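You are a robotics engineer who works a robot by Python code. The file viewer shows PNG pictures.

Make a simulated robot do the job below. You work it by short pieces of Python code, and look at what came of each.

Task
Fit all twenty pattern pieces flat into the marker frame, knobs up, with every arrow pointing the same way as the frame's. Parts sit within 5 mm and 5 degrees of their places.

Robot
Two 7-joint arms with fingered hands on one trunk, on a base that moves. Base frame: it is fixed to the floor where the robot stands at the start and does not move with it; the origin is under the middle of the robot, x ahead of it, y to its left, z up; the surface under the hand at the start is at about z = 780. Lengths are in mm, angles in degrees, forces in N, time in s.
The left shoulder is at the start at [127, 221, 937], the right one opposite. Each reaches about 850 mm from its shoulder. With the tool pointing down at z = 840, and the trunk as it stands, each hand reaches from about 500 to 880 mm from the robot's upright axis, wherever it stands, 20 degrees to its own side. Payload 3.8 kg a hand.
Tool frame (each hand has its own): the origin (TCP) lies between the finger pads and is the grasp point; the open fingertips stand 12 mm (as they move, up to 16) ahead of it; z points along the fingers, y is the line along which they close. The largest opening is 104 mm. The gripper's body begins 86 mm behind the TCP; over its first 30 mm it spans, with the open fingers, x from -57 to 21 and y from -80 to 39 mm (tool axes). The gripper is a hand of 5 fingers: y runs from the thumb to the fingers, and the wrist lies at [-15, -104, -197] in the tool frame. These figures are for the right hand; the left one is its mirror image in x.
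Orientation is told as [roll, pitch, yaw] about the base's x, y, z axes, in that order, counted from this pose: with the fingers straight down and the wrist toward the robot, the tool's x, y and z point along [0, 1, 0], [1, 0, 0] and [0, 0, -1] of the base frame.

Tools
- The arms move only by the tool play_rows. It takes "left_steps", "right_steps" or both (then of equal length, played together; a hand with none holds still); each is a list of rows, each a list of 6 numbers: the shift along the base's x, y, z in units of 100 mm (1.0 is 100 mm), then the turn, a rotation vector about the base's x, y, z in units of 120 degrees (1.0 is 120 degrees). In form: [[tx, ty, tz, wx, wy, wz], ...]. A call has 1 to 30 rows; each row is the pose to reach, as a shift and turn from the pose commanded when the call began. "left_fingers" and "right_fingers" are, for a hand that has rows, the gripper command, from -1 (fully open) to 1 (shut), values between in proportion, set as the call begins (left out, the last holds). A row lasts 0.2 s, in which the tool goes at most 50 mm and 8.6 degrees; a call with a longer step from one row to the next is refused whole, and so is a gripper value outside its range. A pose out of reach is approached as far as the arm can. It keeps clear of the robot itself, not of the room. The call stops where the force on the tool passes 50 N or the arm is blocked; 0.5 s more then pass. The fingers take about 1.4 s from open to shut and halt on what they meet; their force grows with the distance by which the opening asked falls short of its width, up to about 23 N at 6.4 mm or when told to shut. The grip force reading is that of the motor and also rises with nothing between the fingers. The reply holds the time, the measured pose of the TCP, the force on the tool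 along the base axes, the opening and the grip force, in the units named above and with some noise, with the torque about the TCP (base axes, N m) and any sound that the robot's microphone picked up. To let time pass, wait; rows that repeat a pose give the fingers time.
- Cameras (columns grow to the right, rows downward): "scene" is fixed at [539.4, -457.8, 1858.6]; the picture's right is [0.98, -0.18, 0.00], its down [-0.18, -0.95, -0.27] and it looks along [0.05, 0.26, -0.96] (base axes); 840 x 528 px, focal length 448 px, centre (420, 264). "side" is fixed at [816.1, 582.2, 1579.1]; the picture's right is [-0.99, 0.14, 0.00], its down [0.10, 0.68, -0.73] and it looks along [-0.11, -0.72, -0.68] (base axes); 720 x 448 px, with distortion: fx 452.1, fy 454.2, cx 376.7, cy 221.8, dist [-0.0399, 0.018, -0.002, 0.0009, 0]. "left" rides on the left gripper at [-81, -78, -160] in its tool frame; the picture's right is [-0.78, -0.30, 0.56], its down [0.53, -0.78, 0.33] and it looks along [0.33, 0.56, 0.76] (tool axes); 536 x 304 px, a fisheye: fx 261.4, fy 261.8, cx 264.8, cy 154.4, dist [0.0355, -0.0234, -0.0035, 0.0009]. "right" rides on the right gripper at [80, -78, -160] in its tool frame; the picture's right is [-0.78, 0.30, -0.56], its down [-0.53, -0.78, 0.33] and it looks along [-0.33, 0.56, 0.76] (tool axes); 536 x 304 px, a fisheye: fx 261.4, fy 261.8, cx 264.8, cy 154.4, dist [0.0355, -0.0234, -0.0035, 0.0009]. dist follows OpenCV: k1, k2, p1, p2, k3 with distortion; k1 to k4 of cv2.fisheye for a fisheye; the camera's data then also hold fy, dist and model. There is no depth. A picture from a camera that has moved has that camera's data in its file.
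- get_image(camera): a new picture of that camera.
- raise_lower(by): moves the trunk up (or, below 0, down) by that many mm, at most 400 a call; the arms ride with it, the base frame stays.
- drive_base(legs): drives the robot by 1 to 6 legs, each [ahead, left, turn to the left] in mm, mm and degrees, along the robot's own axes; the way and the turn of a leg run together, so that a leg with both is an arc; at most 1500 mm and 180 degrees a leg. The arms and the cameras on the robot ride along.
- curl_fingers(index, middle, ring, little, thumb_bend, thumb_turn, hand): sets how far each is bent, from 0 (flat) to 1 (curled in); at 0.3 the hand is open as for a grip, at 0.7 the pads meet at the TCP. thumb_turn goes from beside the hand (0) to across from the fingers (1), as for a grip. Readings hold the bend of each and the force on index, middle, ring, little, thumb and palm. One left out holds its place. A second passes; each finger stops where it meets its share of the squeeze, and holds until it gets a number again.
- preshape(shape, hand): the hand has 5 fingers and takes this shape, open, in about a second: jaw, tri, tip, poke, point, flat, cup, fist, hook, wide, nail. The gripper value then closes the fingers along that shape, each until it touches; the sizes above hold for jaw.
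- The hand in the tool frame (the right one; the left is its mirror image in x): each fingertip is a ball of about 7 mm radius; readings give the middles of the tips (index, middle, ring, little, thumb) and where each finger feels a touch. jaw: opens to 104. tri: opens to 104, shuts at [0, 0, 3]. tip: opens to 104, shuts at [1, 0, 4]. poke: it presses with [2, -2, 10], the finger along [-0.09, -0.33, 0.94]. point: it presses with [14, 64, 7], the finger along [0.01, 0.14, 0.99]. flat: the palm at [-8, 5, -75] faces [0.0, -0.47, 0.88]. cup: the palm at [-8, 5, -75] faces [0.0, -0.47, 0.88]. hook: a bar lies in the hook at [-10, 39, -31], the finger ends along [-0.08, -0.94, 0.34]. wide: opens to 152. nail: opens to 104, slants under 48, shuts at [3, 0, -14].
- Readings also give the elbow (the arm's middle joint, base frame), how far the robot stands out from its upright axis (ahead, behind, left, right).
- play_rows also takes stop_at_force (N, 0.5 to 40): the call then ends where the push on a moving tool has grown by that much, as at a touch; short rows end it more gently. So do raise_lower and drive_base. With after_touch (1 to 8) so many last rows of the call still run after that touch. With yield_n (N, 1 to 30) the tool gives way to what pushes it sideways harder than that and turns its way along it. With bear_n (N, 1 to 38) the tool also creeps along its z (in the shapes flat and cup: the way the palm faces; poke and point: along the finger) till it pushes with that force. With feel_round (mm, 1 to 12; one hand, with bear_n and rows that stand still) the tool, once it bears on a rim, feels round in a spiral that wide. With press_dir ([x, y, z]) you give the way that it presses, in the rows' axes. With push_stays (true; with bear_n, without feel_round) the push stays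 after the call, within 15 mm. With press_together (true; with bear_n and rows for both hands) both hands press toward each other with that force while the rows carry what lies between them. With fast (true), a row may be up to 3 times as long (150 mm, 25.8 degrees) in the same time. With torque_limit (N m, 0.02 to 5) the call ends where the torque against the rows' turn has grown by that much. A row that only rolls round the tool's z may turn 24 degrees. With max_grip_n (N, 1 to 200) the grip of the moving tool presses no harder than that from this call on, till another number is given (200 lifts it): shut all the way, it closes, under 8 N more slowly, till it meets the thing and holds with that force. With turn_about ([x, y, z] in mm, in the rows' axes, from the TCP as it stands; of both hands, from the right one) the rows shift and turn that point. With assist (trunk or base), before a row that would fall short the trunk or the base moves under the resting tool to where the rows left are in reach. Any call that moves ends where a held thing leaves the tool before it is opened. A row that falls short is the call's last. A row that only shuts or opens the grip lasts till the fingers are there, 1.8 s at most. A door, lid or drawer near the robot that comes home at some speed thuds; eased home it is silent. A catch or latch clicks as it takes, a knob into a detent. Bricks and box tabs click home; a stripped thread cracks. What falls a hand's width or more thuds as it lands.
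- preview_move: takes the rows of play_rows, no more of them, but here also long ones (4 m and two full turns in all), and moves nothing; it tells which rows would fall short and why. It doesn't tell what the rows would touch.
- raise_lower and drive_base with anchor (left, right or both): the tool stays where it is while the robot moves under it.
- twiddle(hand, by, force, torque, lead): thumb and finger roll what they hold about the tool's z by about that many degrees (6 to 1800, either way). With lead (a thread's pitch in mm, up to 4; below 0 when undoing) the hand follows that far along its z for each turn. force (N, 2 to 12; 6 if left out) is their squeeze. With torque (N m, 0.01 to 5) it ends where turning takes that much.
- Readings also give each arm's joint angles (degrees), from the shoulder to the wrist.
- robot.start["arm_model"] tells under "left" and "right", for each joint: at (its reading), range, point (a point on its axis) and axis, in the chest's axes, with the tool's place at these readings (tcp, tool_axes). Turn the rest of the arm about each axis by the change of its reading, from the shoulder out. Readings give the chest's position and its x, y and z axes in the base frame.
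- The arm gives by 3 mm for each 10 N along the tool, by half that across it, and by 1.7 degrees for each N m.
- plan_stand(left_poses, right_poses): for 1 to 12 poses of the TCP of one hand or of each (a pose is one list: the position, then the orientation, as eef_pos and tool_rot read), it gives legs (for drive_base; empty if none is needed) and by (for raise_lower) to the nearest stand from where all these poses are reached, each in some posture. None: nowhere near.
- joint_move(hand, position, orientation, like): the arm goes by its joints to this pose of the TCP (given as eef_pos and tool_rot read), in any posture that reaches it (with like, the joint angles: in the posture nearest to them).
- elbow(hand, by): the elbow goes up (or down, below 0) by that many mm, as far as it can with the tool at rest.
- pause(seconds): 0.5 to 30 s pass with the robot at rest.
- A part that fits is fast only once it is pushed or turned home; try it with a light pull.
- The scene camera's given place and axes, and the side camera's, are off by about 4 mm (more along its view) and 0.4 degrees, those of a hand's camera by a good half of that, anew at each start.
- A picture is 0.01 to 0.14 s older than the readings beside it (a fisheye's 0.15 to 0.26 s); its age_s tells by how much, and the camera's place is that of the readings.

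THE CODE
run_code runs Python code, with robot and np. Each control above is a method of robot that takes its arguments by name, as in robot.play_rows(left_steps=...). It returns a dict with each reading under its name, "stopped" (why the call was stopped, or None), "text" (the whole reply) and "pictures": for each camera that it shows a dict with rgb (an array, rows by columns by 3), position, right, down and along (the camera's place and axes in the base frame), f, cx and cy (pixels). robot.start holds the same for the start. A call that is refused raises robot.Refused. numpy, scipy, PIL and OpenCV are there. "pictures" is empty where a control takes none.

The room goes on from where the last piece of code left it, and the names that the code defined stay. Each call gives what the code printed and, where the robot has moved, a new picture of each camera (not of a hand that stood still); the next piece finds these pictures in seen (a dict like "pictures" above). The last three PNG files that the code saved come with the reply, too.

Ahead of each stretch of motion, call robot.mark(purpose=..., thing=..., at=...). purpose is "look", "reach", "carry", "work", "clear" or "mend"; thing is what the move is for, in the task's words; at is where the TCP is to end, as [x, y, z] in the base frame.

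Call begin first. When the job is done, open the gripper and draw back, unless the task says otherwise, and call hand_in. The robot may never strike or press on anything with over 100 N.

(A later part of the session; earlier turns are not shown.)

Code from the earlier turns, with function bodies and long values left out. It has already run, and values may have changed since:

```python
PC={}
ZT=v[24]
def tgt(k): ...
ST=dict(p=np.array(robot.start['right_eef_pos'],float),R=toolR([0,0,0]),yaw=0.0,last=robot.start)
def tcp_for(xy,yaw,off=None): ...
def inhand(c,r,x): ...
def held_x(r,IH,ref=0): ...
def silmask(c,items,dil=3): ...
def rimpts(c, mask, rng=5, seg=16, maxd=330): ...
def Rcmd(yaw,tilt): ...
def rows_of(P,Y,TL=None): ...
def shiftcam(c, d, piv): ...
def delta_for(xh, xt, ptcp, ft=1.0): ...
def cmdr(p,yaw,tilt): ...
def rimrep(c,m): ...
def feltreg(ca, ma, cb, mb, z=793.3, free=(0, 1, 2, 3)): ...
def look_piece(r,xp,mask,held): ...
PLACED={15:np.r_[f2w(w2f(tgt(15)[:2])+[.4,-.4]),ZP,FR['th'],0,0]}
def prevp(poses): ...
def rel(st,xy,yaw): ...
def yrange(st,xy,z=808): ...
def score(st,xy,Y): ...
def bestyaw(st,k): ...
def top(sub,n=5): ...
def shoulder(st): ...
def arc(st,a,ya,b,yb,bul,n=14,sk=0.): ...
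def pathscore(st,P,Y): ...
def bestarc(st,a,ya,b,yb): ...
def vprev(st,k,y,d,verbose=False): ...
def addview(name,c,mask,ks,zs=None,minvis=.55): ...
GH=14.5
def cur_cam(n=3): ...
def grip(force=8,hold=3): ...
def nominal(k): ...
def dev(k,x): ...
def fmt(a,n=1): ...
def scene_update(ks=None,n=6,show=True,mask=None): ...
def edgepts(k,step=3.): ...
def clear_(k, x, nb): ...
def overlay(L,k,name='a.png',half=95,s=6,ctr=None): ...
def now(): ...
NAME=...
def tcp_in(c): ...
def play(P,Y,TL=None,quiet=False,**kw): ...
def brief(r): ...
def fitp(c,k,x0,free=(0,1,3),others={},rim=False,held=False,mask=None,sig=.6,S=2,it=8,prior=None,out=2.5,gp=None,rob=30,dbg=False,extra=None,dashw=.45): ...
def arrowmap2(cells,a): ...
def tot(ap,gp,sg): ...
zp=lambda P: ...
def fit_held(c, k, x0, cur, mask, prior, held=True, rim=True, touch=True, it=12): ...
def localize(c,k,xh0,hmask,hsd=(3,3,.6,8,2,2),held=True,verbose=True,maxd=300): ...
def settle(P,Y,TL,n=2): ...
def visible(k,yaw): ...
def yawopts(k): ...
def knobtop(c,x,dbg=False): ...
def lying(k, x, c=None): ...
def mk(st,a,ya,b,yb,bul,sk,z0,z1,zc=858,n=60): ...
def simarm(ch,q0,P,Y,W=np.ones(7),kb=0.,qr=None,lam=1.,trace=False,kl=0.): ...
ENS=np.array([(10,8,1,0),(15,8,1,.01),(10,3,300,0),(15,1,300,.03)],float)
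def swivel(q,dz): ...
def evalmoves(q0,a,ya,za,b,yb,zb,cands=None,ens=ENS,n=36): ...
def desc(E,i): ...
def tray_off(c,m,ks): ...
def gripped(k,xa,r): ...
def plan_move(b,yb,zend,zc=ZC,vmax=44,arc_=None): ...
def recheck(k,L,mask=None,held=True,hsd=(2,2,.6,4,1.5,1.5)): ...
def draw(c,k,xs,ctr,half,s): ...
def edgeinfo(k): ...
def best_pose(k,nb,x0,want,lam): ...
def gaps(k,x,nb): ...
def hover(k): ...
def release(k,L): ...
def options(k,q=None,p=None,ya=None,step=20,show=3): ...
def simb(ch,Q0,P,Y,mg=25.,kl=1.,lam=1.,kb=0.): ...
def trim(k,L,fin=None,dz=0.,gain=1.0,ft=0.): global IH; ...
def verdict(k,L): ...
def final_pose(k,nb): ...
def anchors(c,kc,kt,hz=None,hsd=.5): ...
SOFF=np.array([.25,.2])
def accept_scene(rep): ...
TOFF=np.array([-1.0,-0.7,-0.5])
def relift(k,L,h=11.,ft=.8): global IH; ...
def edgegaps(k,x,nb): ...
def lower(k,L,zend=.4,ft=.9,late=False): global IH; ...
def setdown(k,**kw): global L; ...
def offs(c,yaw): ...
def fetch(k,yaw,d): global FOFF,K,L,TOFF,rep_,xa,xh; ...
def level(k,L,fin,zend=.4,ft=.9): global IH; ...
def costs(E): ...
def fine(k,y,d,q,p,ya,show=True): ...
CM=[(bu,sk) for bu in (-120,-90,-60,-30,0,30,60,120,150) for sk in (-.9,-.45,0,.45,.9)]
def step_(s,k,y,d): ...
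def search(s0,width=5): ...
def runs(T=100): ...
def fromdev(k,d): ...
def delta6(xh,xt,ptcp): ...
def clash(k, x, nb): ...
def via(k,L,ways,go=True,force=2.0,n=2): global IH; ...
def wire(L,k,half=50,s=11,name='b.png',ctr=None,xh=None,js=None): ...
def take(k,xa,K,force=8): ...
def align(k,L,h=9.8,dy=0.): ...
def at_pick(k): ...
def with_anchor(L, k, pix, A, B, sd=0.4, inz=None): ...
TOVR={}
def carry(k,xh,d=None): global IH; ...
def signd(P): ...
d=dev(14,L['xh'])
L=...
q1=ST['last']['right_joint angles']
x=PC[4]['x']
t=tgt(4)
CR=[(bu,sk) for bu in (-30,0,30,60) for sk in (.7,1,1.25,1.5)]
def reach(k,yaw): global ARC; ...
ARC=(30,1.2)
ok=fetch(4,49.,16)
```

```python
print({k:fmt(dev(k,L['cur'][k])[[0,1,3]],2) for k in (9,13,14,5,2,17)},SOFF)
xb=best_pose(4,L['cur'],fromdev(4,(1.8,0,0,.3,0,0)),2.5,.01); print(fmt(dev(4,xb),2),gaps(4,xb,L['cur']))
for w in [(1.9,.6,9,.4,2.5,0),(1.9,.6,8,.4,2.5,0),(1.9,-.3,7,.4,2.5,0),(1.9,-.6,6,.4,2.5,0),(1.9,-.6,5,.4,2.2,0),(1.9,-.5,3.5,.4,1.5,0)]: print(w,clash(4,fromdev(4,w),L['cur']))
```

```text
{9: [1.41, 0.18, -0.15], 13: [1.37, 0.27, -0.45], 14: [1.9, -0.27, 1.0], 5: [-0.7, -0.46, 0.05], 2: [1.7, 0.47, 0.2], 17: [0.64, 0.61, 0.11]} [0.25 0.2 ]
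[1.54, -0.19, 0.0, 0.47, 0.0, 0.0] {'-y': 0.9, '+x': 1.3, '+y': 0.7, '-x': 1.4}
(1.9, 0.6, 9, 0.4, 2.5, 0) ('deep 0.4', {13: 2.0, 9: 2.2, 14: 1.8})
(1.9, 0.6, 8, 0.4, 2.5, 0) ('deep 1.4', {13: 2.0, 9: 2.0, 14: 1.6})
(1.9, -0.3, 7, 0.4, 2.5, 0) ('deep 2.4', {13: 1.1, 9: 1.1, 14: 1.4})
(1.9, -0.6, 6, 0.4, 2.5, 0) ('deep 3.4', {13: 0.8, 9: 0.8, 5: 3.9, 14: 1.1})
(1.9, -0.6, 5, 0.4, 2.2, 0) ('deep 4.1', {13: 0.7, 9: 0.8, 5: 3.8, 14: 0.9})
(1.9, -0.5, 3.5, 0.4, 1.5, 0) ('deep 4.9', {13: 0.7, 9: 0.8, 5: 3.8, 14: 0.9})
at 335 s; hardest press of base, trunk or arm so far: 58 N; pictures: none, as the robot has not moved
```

```python
x14=fromdev(14,(2.05,-.3,0,.7,0,0)); PLACED[14]=x14; L['cur'][14]=x14.copy()
r=via(4,L,[(1.1,.1,12.6,1.1,-.2,.5),(1.5,.5,12.,.6,1.4,.2),(1.7,.7,11.2,.4,2.4,.1)]); L=recheck(4,L); overlay(L,4)
```

```text
(1.1, 0.1, 12.6, 1.1, -0.2, 0.5) above by 5.2
   (1.5, 0.5, 12.0, 0.6, 1.4, 0.2) above by 3.6
   (1.7, 0.7, 11.2, 0.4, 2.4, 0.1) above by 1.9
every row is in reach
right fingertips at the last pose, as now bent (base frame): [[576.0, -391.0, 822.0], [593.0, -397.0, 821.0], [602.0, -420.0, 889.0], [612.0, -427.0, 894.0], [577.0, -411.0, 821.
t 336.6 stop None read-cmd [-0.9, -0.8, -0.8] F [0.4, -0.2, -0.1] w 5.4 ff [4.8, 5.0, 7.2] q [114.0, 138.0, -76.0, 71.0, 128.0, -108.0, -90.0] elz 945.3 []
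 view corr [-0.42, -0.9, -0.88, -0.2, -0.17, 0.09] sd [0.1, 0.2, 0.22, 0.08] cost 6.9 rim {'+y': 7, 'o-x': 13, '-x': 2, 'o+y': 14}
 nb {9: [1.5, 0.1, -0.1, 'dz', 0.3], 5: [-0.7, -0.5, 0.1, 'dz', -0.3], 2: [1.6, 0.5, 0.3, 'dz', 1.1]}
 held dev [2.26, 0.65, 11.93, 1.29, 2.97, 0.28] sd [0.24, 0.13, 0.38, 0.31, 0.51, 0.57] rms 5.6 anch [0.4, -0.2] in tool [-0.8, 2.1, 13.2]
 gaps {'-y': 1.3, '+x': 0.7, '+y': -0.3, '-x': 1.9}
at 337 s; hardest press of base, trunk or arm so far: 58 N; pictures: scene, right, side, a.png
```

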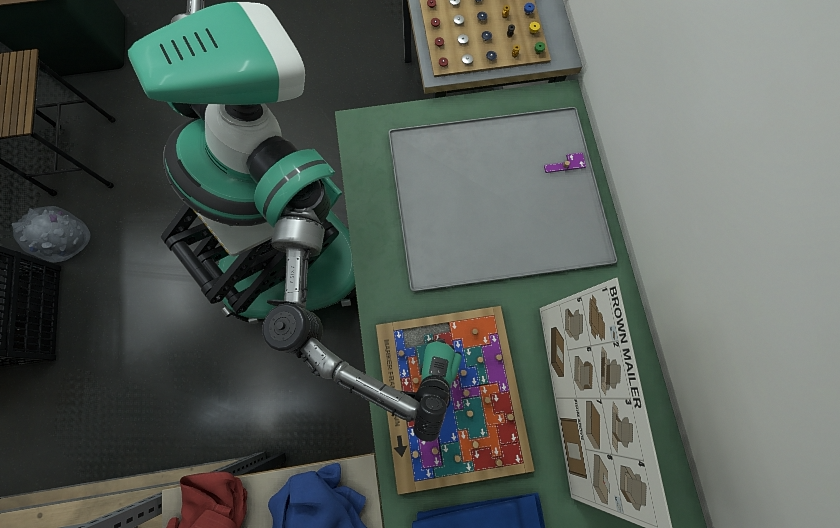

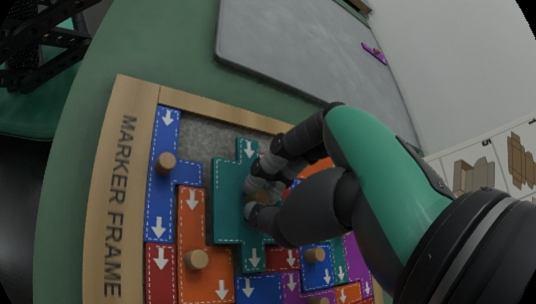

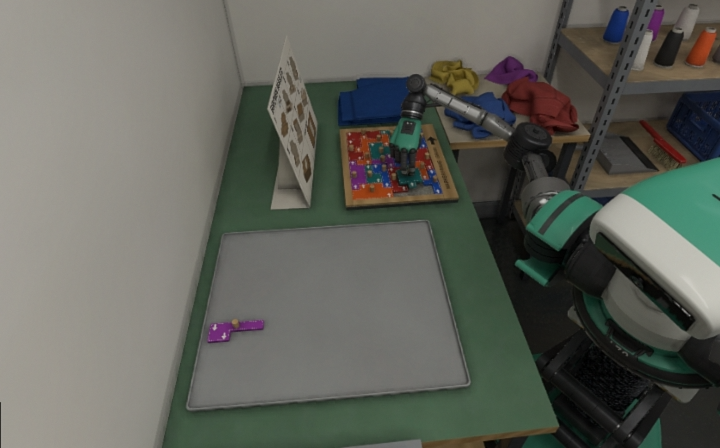

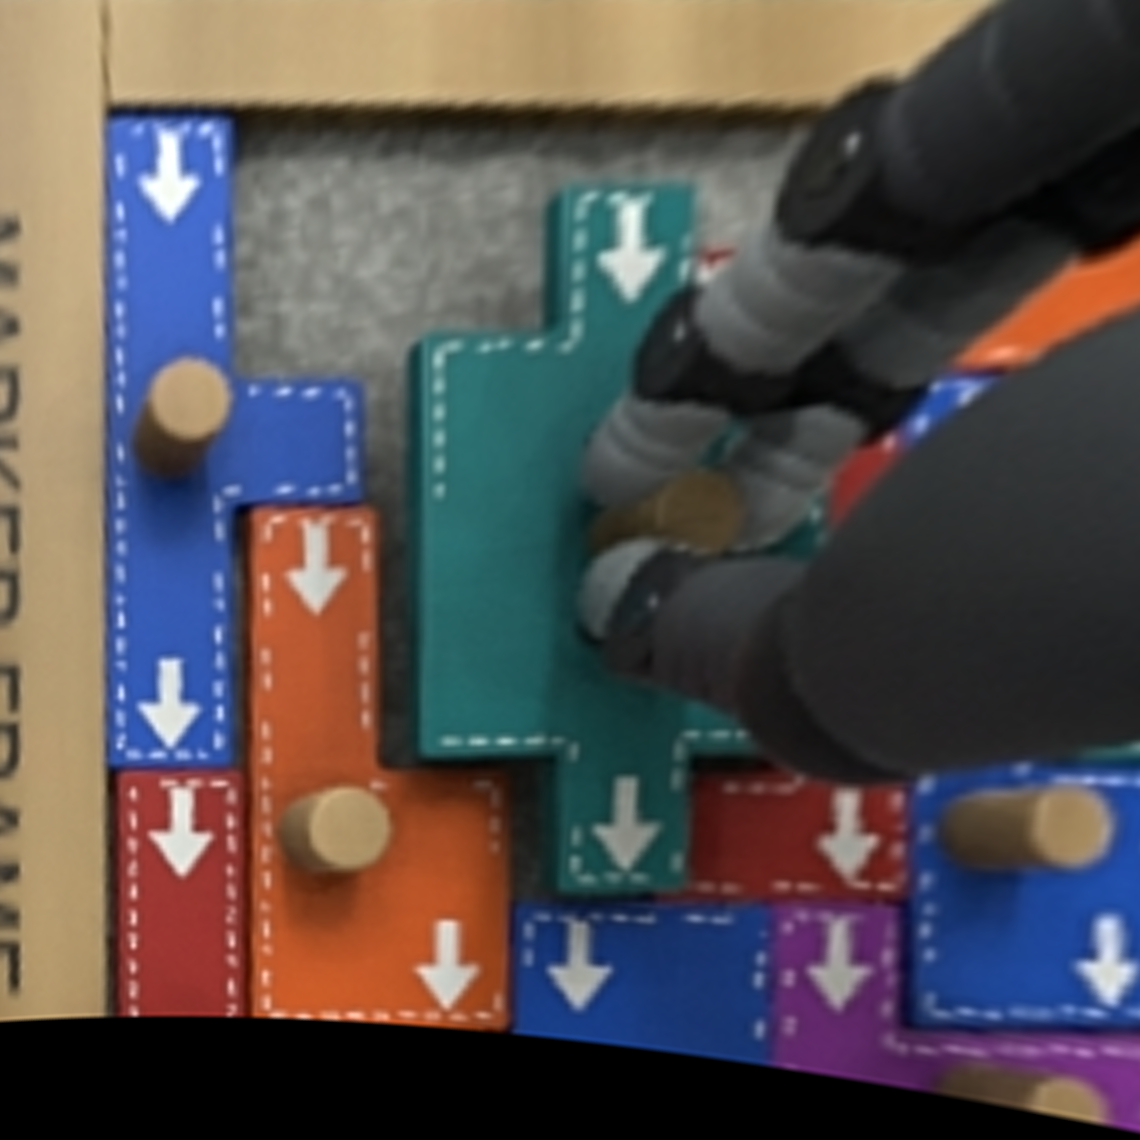

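```python
r=via(4,L,[(1.9,.6,10.9,.6,2.9,.2),(1.75,.5,9.6,.35,2.9,.1),(1.75,.3,8.3,.35,2.9,0),(1.75,-.4,7.2,.35,2.9,0),(1.75,-.85,6.,.35,2.9,0),(1.75,-.85,4.7,.35,2.6,0),(1.75,-.75,3.3,.35,1.8,0),(1.8,-.65,2.1,.35,1.,0)]); L=recheck(4,L,hsd=(2,2,1.,4,2,2)); overlay(L,4)
```

```text
(1.9, 0.6, 10.9, 0.6, 2.9, 0.2) above by 1.1
   (1.75, 0.5, 9.6, 0.35, 2.9, 0.1) ('deep 0.2', {13: 2.0, 9: 2.0, 14: 2.0})
   (1.75, 0.3, 8.3, 0.35, 2.9, 0) ('deep 1.5', {13: 1.8, 9: 1.8, 14: 1.9})
   (1.75, -0.4, 7.2, 0.35, 2.9, 0) ('deep 2.6', {13: 1.1, 9: 1.1, 14: 1.7})
   (1.75, -0.85, 6.0, 0.35, 2.9, 0) ('deep 3.8', {13: 0.6, 9: 0.7, 5: 3.8, 14: 1.6})
   (1.75, -0.85, 4.7, 0.35, 2.6, 0) ('deep 4.8', {13: 0.6, 9: 0.6, 5: 3.7, 14: 1.3})
   (1.75, -0.75, 3.3, 0.35, 1.8, 0) ('deep 5.4', {13: 0.5, 9: 0.6, 5: 3.7, 14: 1.2})
   (1.8, -0.65, 2.1, 0.35, 1.0, 0) ('deep 5.9', {13: 0.5, 9: 0.6, 5: 3.8, 14: 1.2})
every row is in reach
right fingertips at the last pose, as now bent (base frame): [[576.0, -392.0, 812.0], [593.0, -398.0, 811.0], [601.0, -419.0, 880.0], [611.0, -426.0, 885.0], [576.0, -412.0, 811.
t 338.8 stop None read-cmd [-1.1, -1.9, -0.7] F [0.5, 0.6, -0.7] w 5.5 ff [5.4, 5.7, 6.9] q [114.0, 139.0, -77.0, 74.0, 127.0, -105.0, -89.0] elz 939.3 []
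 view corr [-0.51, -0.24, -0.79, 0.01, -0.19, 0.08] sd [0.1, 0.2, 0.21, 0.08] cost 7.9 rim {'+y': 7, 'o-x': 13, '-x': 2, 'o+y': 14}
 nb {9: [1.4, 0.1, -0.2, 'dz', 0.3], 5: [-0.7, -0.6, 0.1, 'dz', -0.3], 2: [1.6, 0.5, 0.3, 'dz', 1.7]}
 held dev [2.06, -0.09, 1.86, 0.25, 1.43, -0.18] sd [0.27, 0.13, 0.44, 0.3, 0.52, 0.6] rms 6.4 anch [-1.0, 0.2, 0.4, 1.0] in tool [-1.2, 2.2, 13.6]
 gaps {'-y': 1.0, '+x': 1.0, '+y': 0.8, '-x': 1.9}
at 339 s; hardest press of base, trunk or arm so far: 58 N; pictures: scene, right, side, a.png
```

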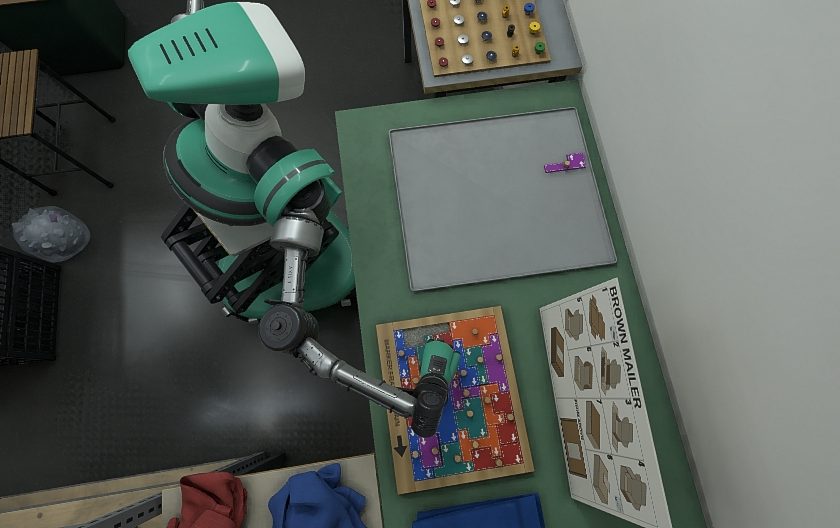

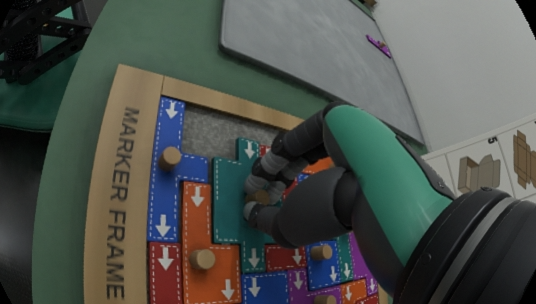

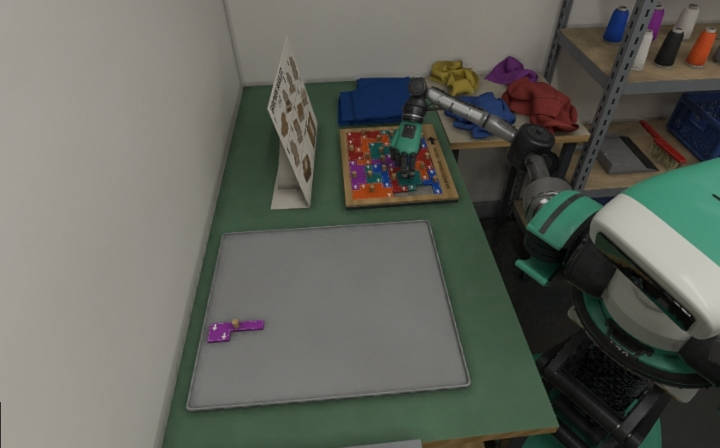

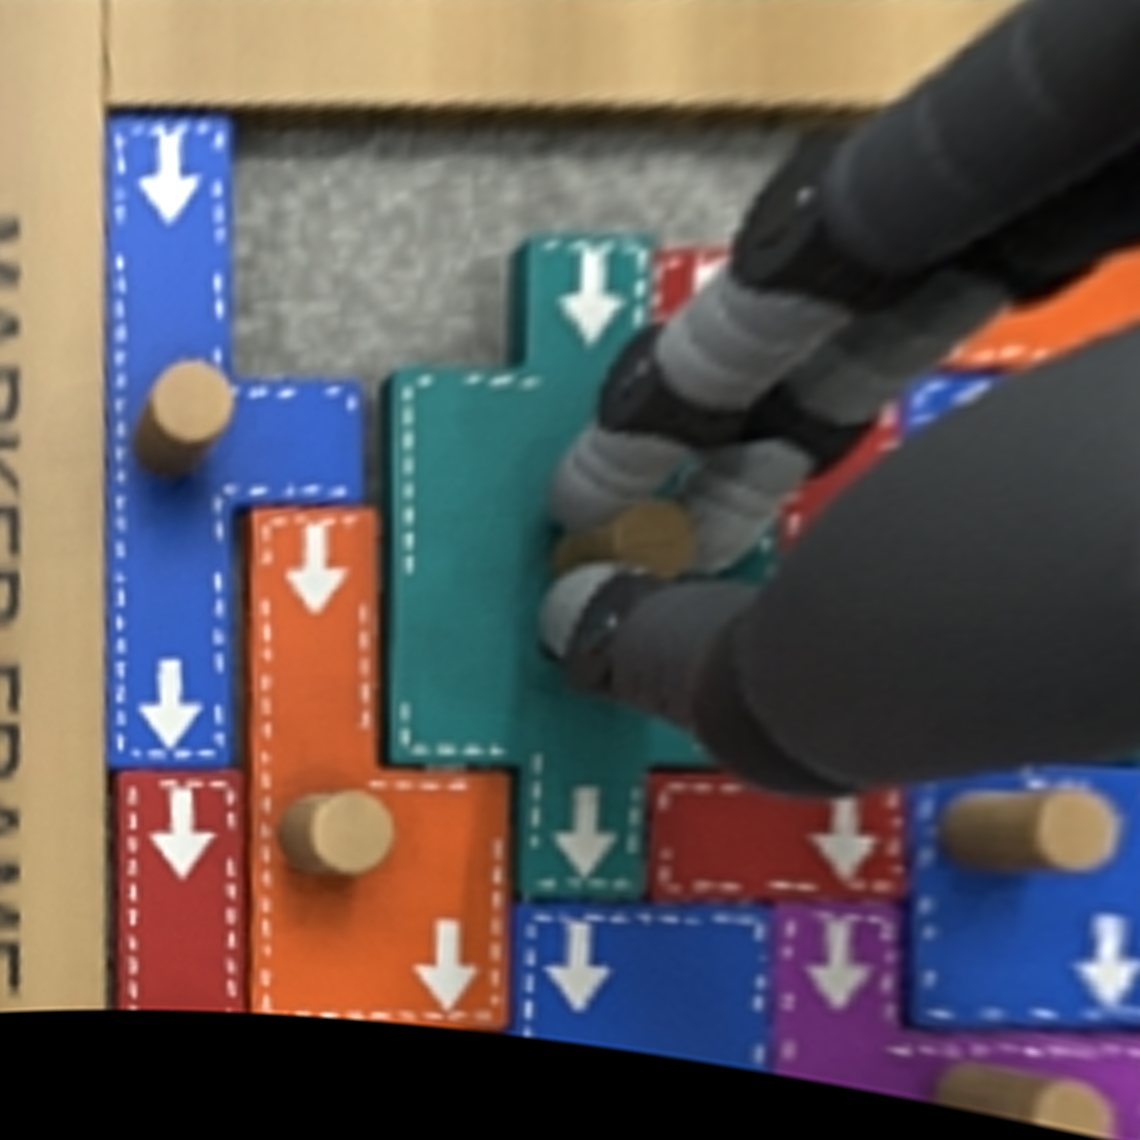

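```python
r=via(4,L,[(2.,-.5,1.2,.25,.8,-.1),(2.,-.9,.6,.25,.3,-.1),(2.,-1.05,.35,.25,.15,0)],n=1,force=3.); L=recheck(4,L); d=dev(4,L['xh'])
if d[2]<1.6 and np.abs(d[4:]).max()<1.8 and d[1]<0: L=release(4,L); print('released')
overlay(L,4)
q1=ST['last']['right_joint angles']
for y,d in ((-10,-179),(0,-179),(10,-179),(20,-179),(30,-179),(40,-179),(-60,181),(-50,181),(-40,181)): fine(8,y,d,q1,ST['p'],ST['yaw']); print('    vis',visible(8,y+d))
```

```text
(2.0, -0.5, 1.2, 0.25, 0.8, -0.1) ('deep 6.6', {13: 0.7, 9: 0.8, 14: 1.1})
   (2.0, -0.9, 0.6, 0.25, 0.3, -0.1) ('deep 6.7', {13: 0.2, 9: 0.4, 14: 1.1})
   (2.0, -1.05, 0.35, 0.25, 0.15, 0) ('deep 6.8', {13: 0.0, 9: 0.2, 14: 1.0})
every row is in reach
right fingertips at the last pose, as now bent (base frame): [[577.0, -392.0, 809.0], [593.0, -399.0, 809.0], [601.0, -418.0, 879.0], [611.0, -425.0, 884.0], [576.0, -413.0, 810.
t 339.8 stop None read-cmd [-1.2, -1.5, -0.2] F [-0.7, 1.3, 0.1] w 5.5 ff [5.4, 5.6, 6.8] q [114.0, 140.0, -77.0, 74.0, 126.0, -105.0, -89.0] elz 943.7 []
 view corr [-0.47, -0.24, -0.35, 0.01, -0.1, 0.15] sd [0.1, 0.17, 0.17, 0.08] cost 9.0 rim {'+y': 8, 'o-x': 13, '-x': 2, 'o+y': 14}
 nb {7: [0.8, -0.0, -0.2, 'dz', -0.2], 9: [1.4, 0.0, -0.3, 'dz', 0.5], 5: [-0.7, -0.4, 0.1, 'dz', -0.5], 2: [1.7, 0.6, 0.4, 'dz', 2.1]}
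 held dev [2.33, -0.9, 0.39, 0.47, 0.69, 0.03] sd [0.24, 0.13, 0.38, 0.3, 0.51, 0.57] rms 6.5 anch [-0.5, -0.2, 0.4, 1.4] in tool [-1.4, 2.5, 14.0]
 gaps {'-y': 0.2, '+x': 1.0, '+y': 1.6, '-x': 2.0}
t 341.5 stop None read-cmd [-1.1, -1.6, -0.1] F [-0.6, 0.0, 0.2] w 25.3 ff [0.0, 0.0, 0.0] q [114.0, 139.0, -77.0, 74.0, 126.0, -105.0, -89.0] elz 943.7 []
 view corr [-0.4, -0.47, 0.02, 0.01, -0.1, 0.13] sd [0.1, 0.22, 0.3, 0.08] cost 4.4 rim {'+y': 7, 'o-x': 13, '-x': 2, 'o+y': 13}
 nb {7: [0.6, -0.1, -0.1, 'dz', -0.5], 9: [1.3, -0.2, -0.4, 'dz', 0.3], 5: [-0.8, -0.5, 0.1, 'dz', -0.4], 2: [1.7, 0.5, 0.3, 'dz', 1.3], 4: [1.6, -1.0, 0.4, 'dz', -0.0]}
released
8 -10 -179 cost 30 + 47 
    arc (-60, -0.9) rows 17 elbow min 905 end 905 err 0.0 margins 7/34 sign 17 dq 11 div 3 q [99.0, 55.0, -50.0, 63.0, 45.0, -81.0, 39.0] 
    arc (30, -0.9) rows 25 elbow min 905 end 1142 err 0.1 margins 1/1 sign 17 dq 10 div 3 q [47.0, 143.0, -67.0, 94.0, 135.0, -101.0, 171.0]
    vis (0.73, 36)
8 0 -179 cost 29 + 43 
    arc (-30, -0.9) rows 16 elbow min 907 end 907 err 0.0 margins 7/39 sign 17 dq 9 div 1 q [98.0, 57.0, -50.0, 63.0, 52.0, -76.0, 29.0] 
    arc (60, -0.9) rows 25 elbow min 907 end 1128 err 0.1 margins 2/4 sign 17 dq 10 div 3 q [54.0, 142.0, -66.0, 98.0, 125.0, -104.0, 168.0]
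    vis (0.7, 38)
8 10 -179 cost 29 + 41 
    arc (-30, -0.9) rows 16 elbow min 911 end 911 err 0.0 margins 7/42 sign 17 dq 8 div 0 q [99.0, 59.0, -51.0, 61.0, 59.0, -73.0, 17.0] 
    arc (-30, -0.9) rows 25 elbow min 911 end 1116 err 0.0 margins 3/5 sign 17 dq 10 div 3 q [60.0, 141.0, -65.0, 102.0, 117.0, -106.0, 163.0]
    vis (0.65, 40)
8 20 -179 cost 28 + 40 
    arc (-30, -0.9) rows 16 elbow min 915 end 915 err 0.0 margins 7/40 sign 17 dq 8 div 0 q [101.0, 59.0, -53.0, 58.0, 67.0, -70.0, 4.0] 
    arc (0, -0.6) rows 24 elbow min 915 end 1110 err 0.0 margins 2/5 sign 17 dq 10 div 2 q [64.0, 142.0, -64.0, 106.0, 110.0, -106.0, 157.0]
    vis (0.59, 41)
8 30 -179 cost 28 + 40 
    arc (-30, -0.9) rows 16 elbow min 919 end 919 err 0.0 margins 7/35 sign 17 dq 9 div 0 q [103.0, 58.0, -54.0, 53.0, 75.0, -70.0, -10.0] 
    arc (30, -0.6) rows 24 elbow min 920 end 1100 err 0.1 margins 3/4 sign 17 dq 9 div 2 q [69.0, 142.0, -64.0, 110.0, 104.0, -106.0, 151.0]
    vis (0.51, 42)
8 40 -179 cost 27 + 41 
    arc (0, -0.9) rows 16 elbow min 923 end 923 err 0.1 margins 7/27 sign 17 dq 9 div 3 q [106.0, 56.0, -55.0, 45.0, 82.0, -72.0, -25.0] 
    arc (60, -0.6) rows 24 elbow min 926 end 1087 err 0.1 margins 2/3 sign 17 dq 10 div 2 q [74.0, 143.0, -65.0, 115.0, 97.0, -107.0, 144.0]
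    vis (0.41, 41)
8 -60 181 cost 38 + 41 
    arc (-30, 0.3) rows 18 elbow min 909 end 935 err 0.9 margins 3/16 sign 17 dq 24 div 5 q [110.0, 35.0, -55.0, 35.0, 24.0, -99.0, 78.0] 
    arc (0, -0.6) rows 24 elbow min 918 end 1100 err 0.2 margins 6/8 sign 17 dq 23 div 1 q [61.0, 139.0, -76.0, 84.0, 152.0, -104.0, -148.0]
    vis (0.7, 29)
8 -50 181 cost 35 + 42 
    arc (-30, 0.3) rows 17 elbow min 907 end 916 err 0.2 margins 4/17 sign 17 dq 17 div 6 q [105.0, 40.0, -50.0, 46.0, 23.0, -98.0, 70.0] 
    arc (90, 0) rows 24 elbow min 911 end 1088 err 0.4 margins 0/6 sign 16 dq 14 div 2 q [64.0, 137.0, -74.0, 84.0, 144.0, -108.0, -153.0]
    vis (0.77, 30)
8 -40 181 cost 33 + 41 
    arc (-30, 0.3) rows 17 elbow min 905 end 905 err 0.1 margins 4/20 sign 17 dq 13 div 5 q [101.0, 44.0, -47.0, 53.0, 26.0, -95.0, 63.0] 
    arc (60, 0) rows 24 elbow min 905 end 1100 err 0.2 margins 1/7 sign 17 dq 14 div 3 q [59.0, 138.0, -72.0, 86.0, 143.0, -107.0, -163.0]
    vis (0.79, 32)
at 342 s; hardest press of base, trunk or arm so far: 58 N; pictures: scene, right, side, a.png
```

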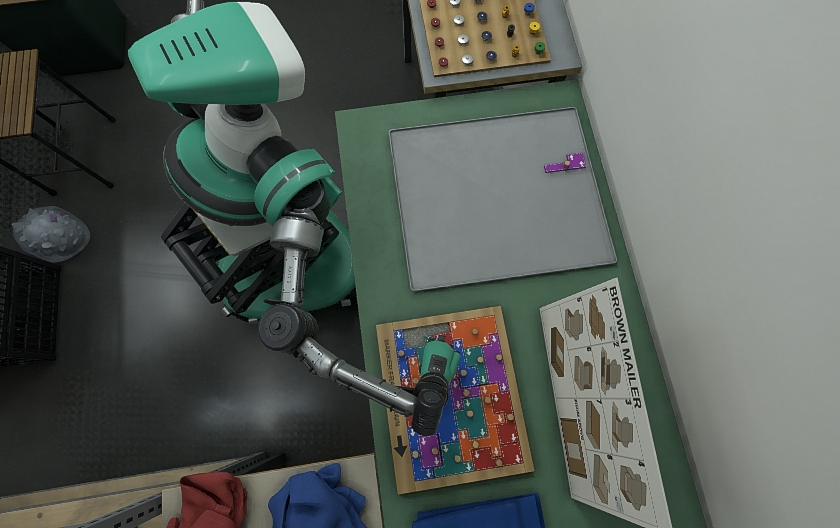

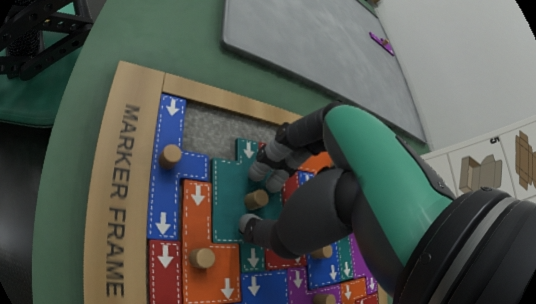

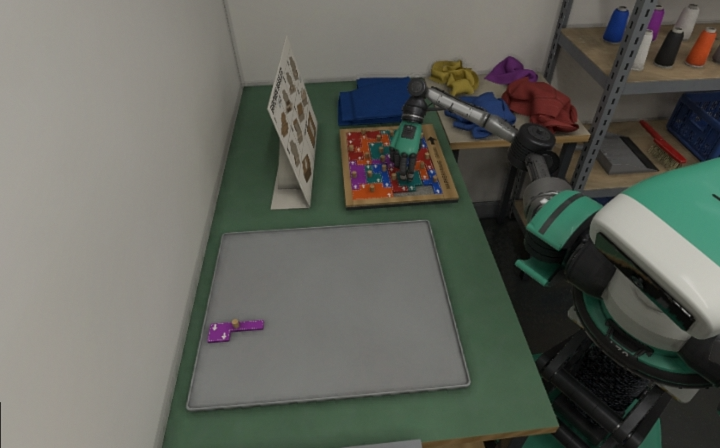

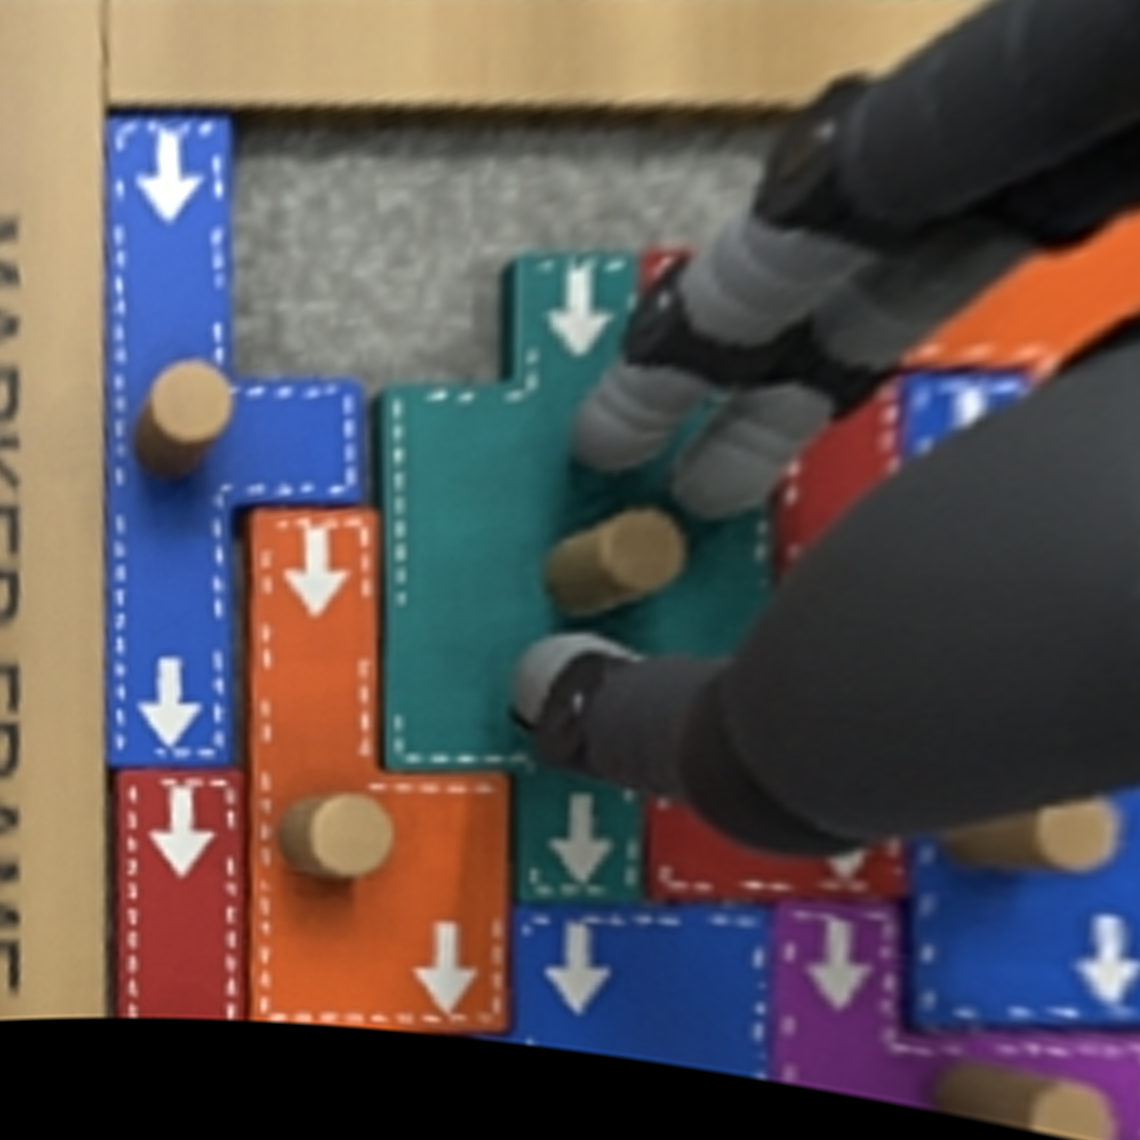

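```python
TOVR[8]=(0,-.5,0,0,0,0)
ok=fetch(8,15.,-179); print(ok)
```

```text
plan 28 arc (0, -0.9) rows 16 elbow min 913 end 913 err 0.1 margins 7/42 sign 16 dq 5 div 4 q [102.0, 59.0, -55.0, 60.0, 65.0, -71.0, 11.0]
 rows 20 ok
t 346.1 stop None read-cmd [-2.0, -2.0, 0.1] F [-0.8, 0.4, 0.6] w 25.5 ff [0.1, 0.0, 0.0] q [102.0, 60.0, -54.0, 61.0, 65.0, -72.0, 11.0] elz 909.8 []
 tray {} 
 piece [2.22, 0.85, 0.66, 0.2] rms 5.3 knob in tool [-0.76, 1.46, 14.44]
scene: {15: [-0.1, -0.1, -0.0, 9], 11: [0.5, -0.0, -0.3, 9], 12: [0.2, -0.1, 0.2, 10], 3: [-0.2, 0.1, -0.3, 9], 13: [1.0, -0.3, -0.5, 8], 18: [0.0, -0.6, -0.3, 8], 1: [-0.2, -0.6, 0.1, 10], 10: [0.0, 0.1, 0.3, 8], 16: [-0.7, 0.4, -0.0, 10], 19: [-1.4, 0.4, -0.0, 10], 6: [0.8, 1.3, 0.3, 10], 7: [0.5, -0.1, -0.4, 10], 20: [1.4, 0.3, 0.1, 9], 9: [1.5, -0.3, -0.5, 9], 5: [-0.5, -0.3, -0.1, 10], 17: [0.5, 0.4, 0.1, 7], 2: [1.6, 0.4, 0.2, 10], 14: [1.7, -0.5, 0.4, 10], 4: [2.0, -1.2, 0.1, 8]}
 off by [0.2, -0.6, 0.1]
 gripped, moved by [0.4, 0.53, 0.09, 0.55, -0.15, 0.02] in tool [-0.3, 2.0, 14.4] anch [-0.7, 0.6, 0.2, 1.1] ff [3.1, 2.9, 5.9] F [0.03, 0.02, -0.01] t 347.8
 plan 42 arc (-30, -0.6) rows 24 elbow min 916 end 1096 err 0.0 margins 0/4 sign 16 dq 7 div 8 q [62.0, 142.0, -64.0, 104.0, 115.0, -106.0, 161.0]
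 rows 27 ok
t 353.8 stop None read-cmd [-0.8, -1.6, -0.8] F [-0.5, 0.0, 0.0] w 3.5 ff [3.7, 4.5, 5.7] q [64.0, 142.0, -64.0, 104.0, 114.0, -108.0, 161.0] elz 1105.0 []
 view corr [-0.34, -1.13, -0.49, -0.05, -0.15, -0.08] sd [0.15, 0.09, 0.17, 0.05] cost 7.6 rim {'o-x': 14, 'o+y': 4}
 nb {12: [0.4, 0.1, 0.2, 'dz', -0.7], 13: [1.2, -0.2, -0.3, 'dz', -0.6], 18: [0.2, -0.5, -0.3, 'dz', -0.5], 10: [0.4, 0.4, 0.2, 'dz', -0.3], 6: [1.0, 1.3, 0.3, 'dz', 0.0], 7: [0.6, 0.1, -0.3, 'dz', 0.1], 20: [1.8, 0.5, 0.1, 'dz', -0.3], 9: [1.8, -0.3, -0.3, 'dz', -0.0], 5: [-0.1, -0.5, 0.0, 'dz', -0.0], 17: [0.7, 0.7, 0.1, 'dz', 0.1], 2: [1.8, 0.6, 0.3, 'dz', -0.2], 14: [1.7, -0.3, 0.4, 'dz', 0.1], 4: [2.2, -1.2, 0.1, 'dz', -0.3]}
 held dev [0.09, -0.71, 13.47, -2.66, 1.3, -3.35] sd [0.32, 0.18, 0.54, 0.22, 0.97, 0.62] rms 5.4 anch [0.6, -0.1, -1.1, 0.3] in tool [-1.1, 1.3, 14.4]
 raw [0.26, -0.84, 13.78, -2.75, 1.74, -3.53]
True
at 354 s; hardest press of base, trunk or arm so far: 58 N; pictures: scene, right, side, a.png
```

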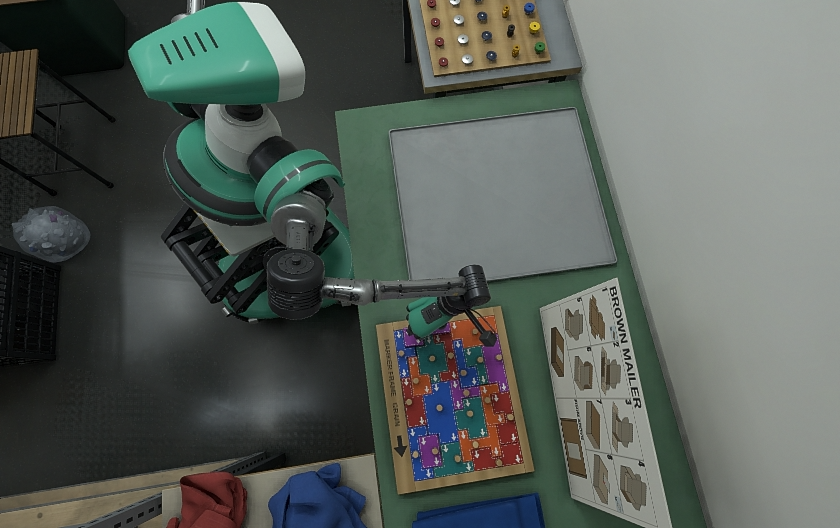

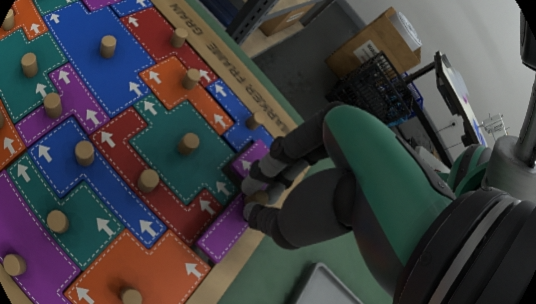

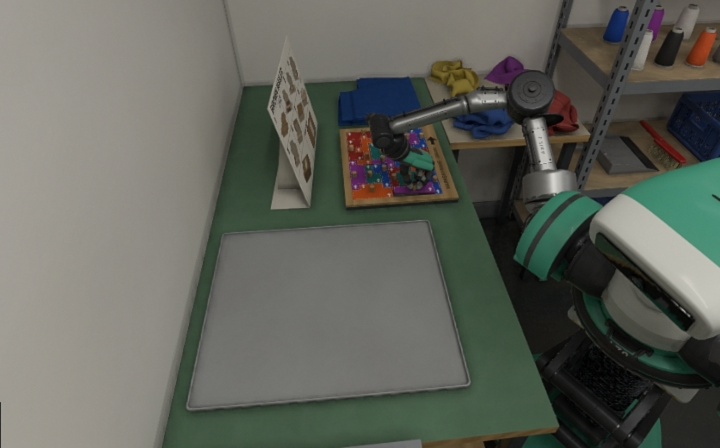

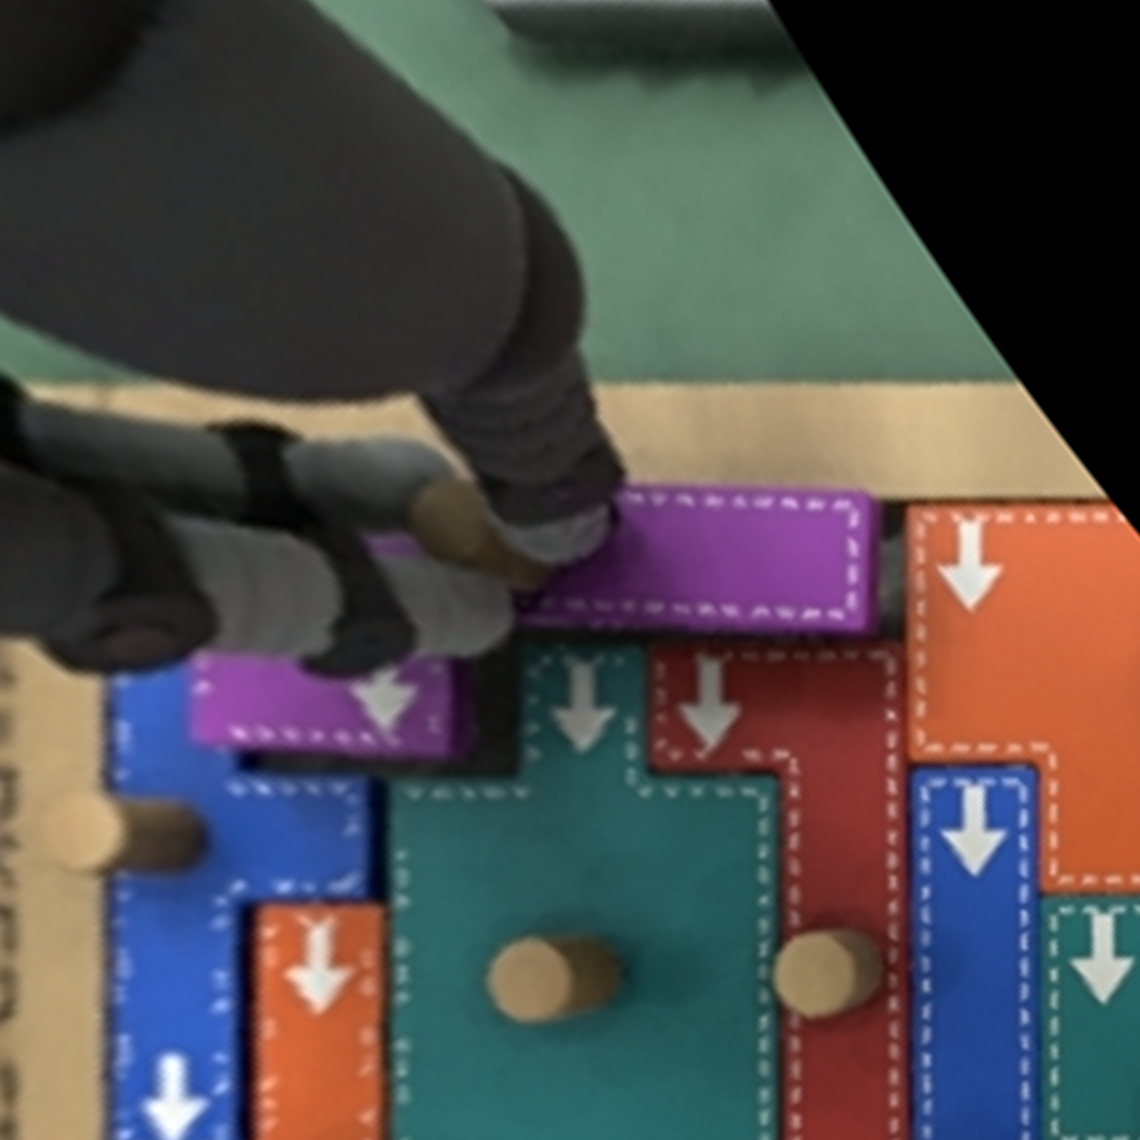

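```python
L=align(8,L,h=10.2)
```

```text
drop [0.27, -0.44, 0.0, 0.04, 0.0, 0.0] {'-y': 1.3, '+x': 1.9, '+y': 1.3, '-x': 1.8}
   (0.17, -0.59, 12.65, -1.45, 0.81, -2.07) above by 3.2
   (0.25, -0.47, 11.34, -0.23, 0.31, -0.79) above by 3.4
   (0.27, -0.44, 10.2, 0.04, 0.2, -0.5) above by 2.6
every row is in reach
right fingertips at the last pose, as now bent (base frame): [[579.0, -347.0, 819.0], [573.0, -330.0, 820.0], [583.0, -309.0, 888.0], [580.0, -297.0, 893.0], [594.0, -333.0, 820.
t 355.0 stop None read-cmd [-2.4, -2.5, -1.5] F [0.4, -0.5, 0.1] w 3.5 ff [3.7, 4.5, 5.7] q [59.0, 142.0, -63.0, 104.0, 114.0, -106.0, 159.0] elz 1117.6 []
 view corr [-1.22, -0.94, -0.47, -0.02, -0.07, 0.03] sd [0.15, 0.09, 0.16, 0.05] cost 7.1 rim {'o-x': 11, 'o+y': 4}
 nb {12: [0.3, 0.0, 0.2, 'dz', -1.2], 13: [1.2, -0.2, -0.4, 'dz', -0.5], 18: [0.2, -0.5, -0.3, 'dz', -0.3], 10: [0.4, 0.3, 0.3, 'dz', 0.2], 6: [0.9, 1.4, 0.4, 'dz', 0.0], 7: [0.7, 0.1, -0.3, 'dz', 0.1], 20: [1.8, 0.5, 0.1, 'dz', -0.3], 9: [1.9, -0.4, -0.3, 'dz', -0.1], 5: [-0.1, -0.4, 0.1, 'dz', -0.1], 17: [0.7, 0.7, 0.1, 'dz', 0.1], 2: [1.8, 0.6, 0.3, 'dz', -0.1], 14: [1.7, -0.3, 0.4, 'dz', -0.2], 4: [2.2, -1.1, 0.1, 'dz', -0.3]}
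 held dev [-0.43, -0.28, 10.43, -0.01, 0.78, -0.77] sd [0.32, 0.15, 0.48, 0.19, 0.91, 0.6] rms 4.8 anch [-0.2, 0.1, -1.1, 0.2] in tool [-1.1, 1.2, 14.2]
 gaps {'-y': 1.5, '+x': 2.5, '+y': 1.1, '-x': 1.1}
at 355 s; hardest press of base, trunk or arm so far: 58 N; pictures: scene, right, side, a.png
```

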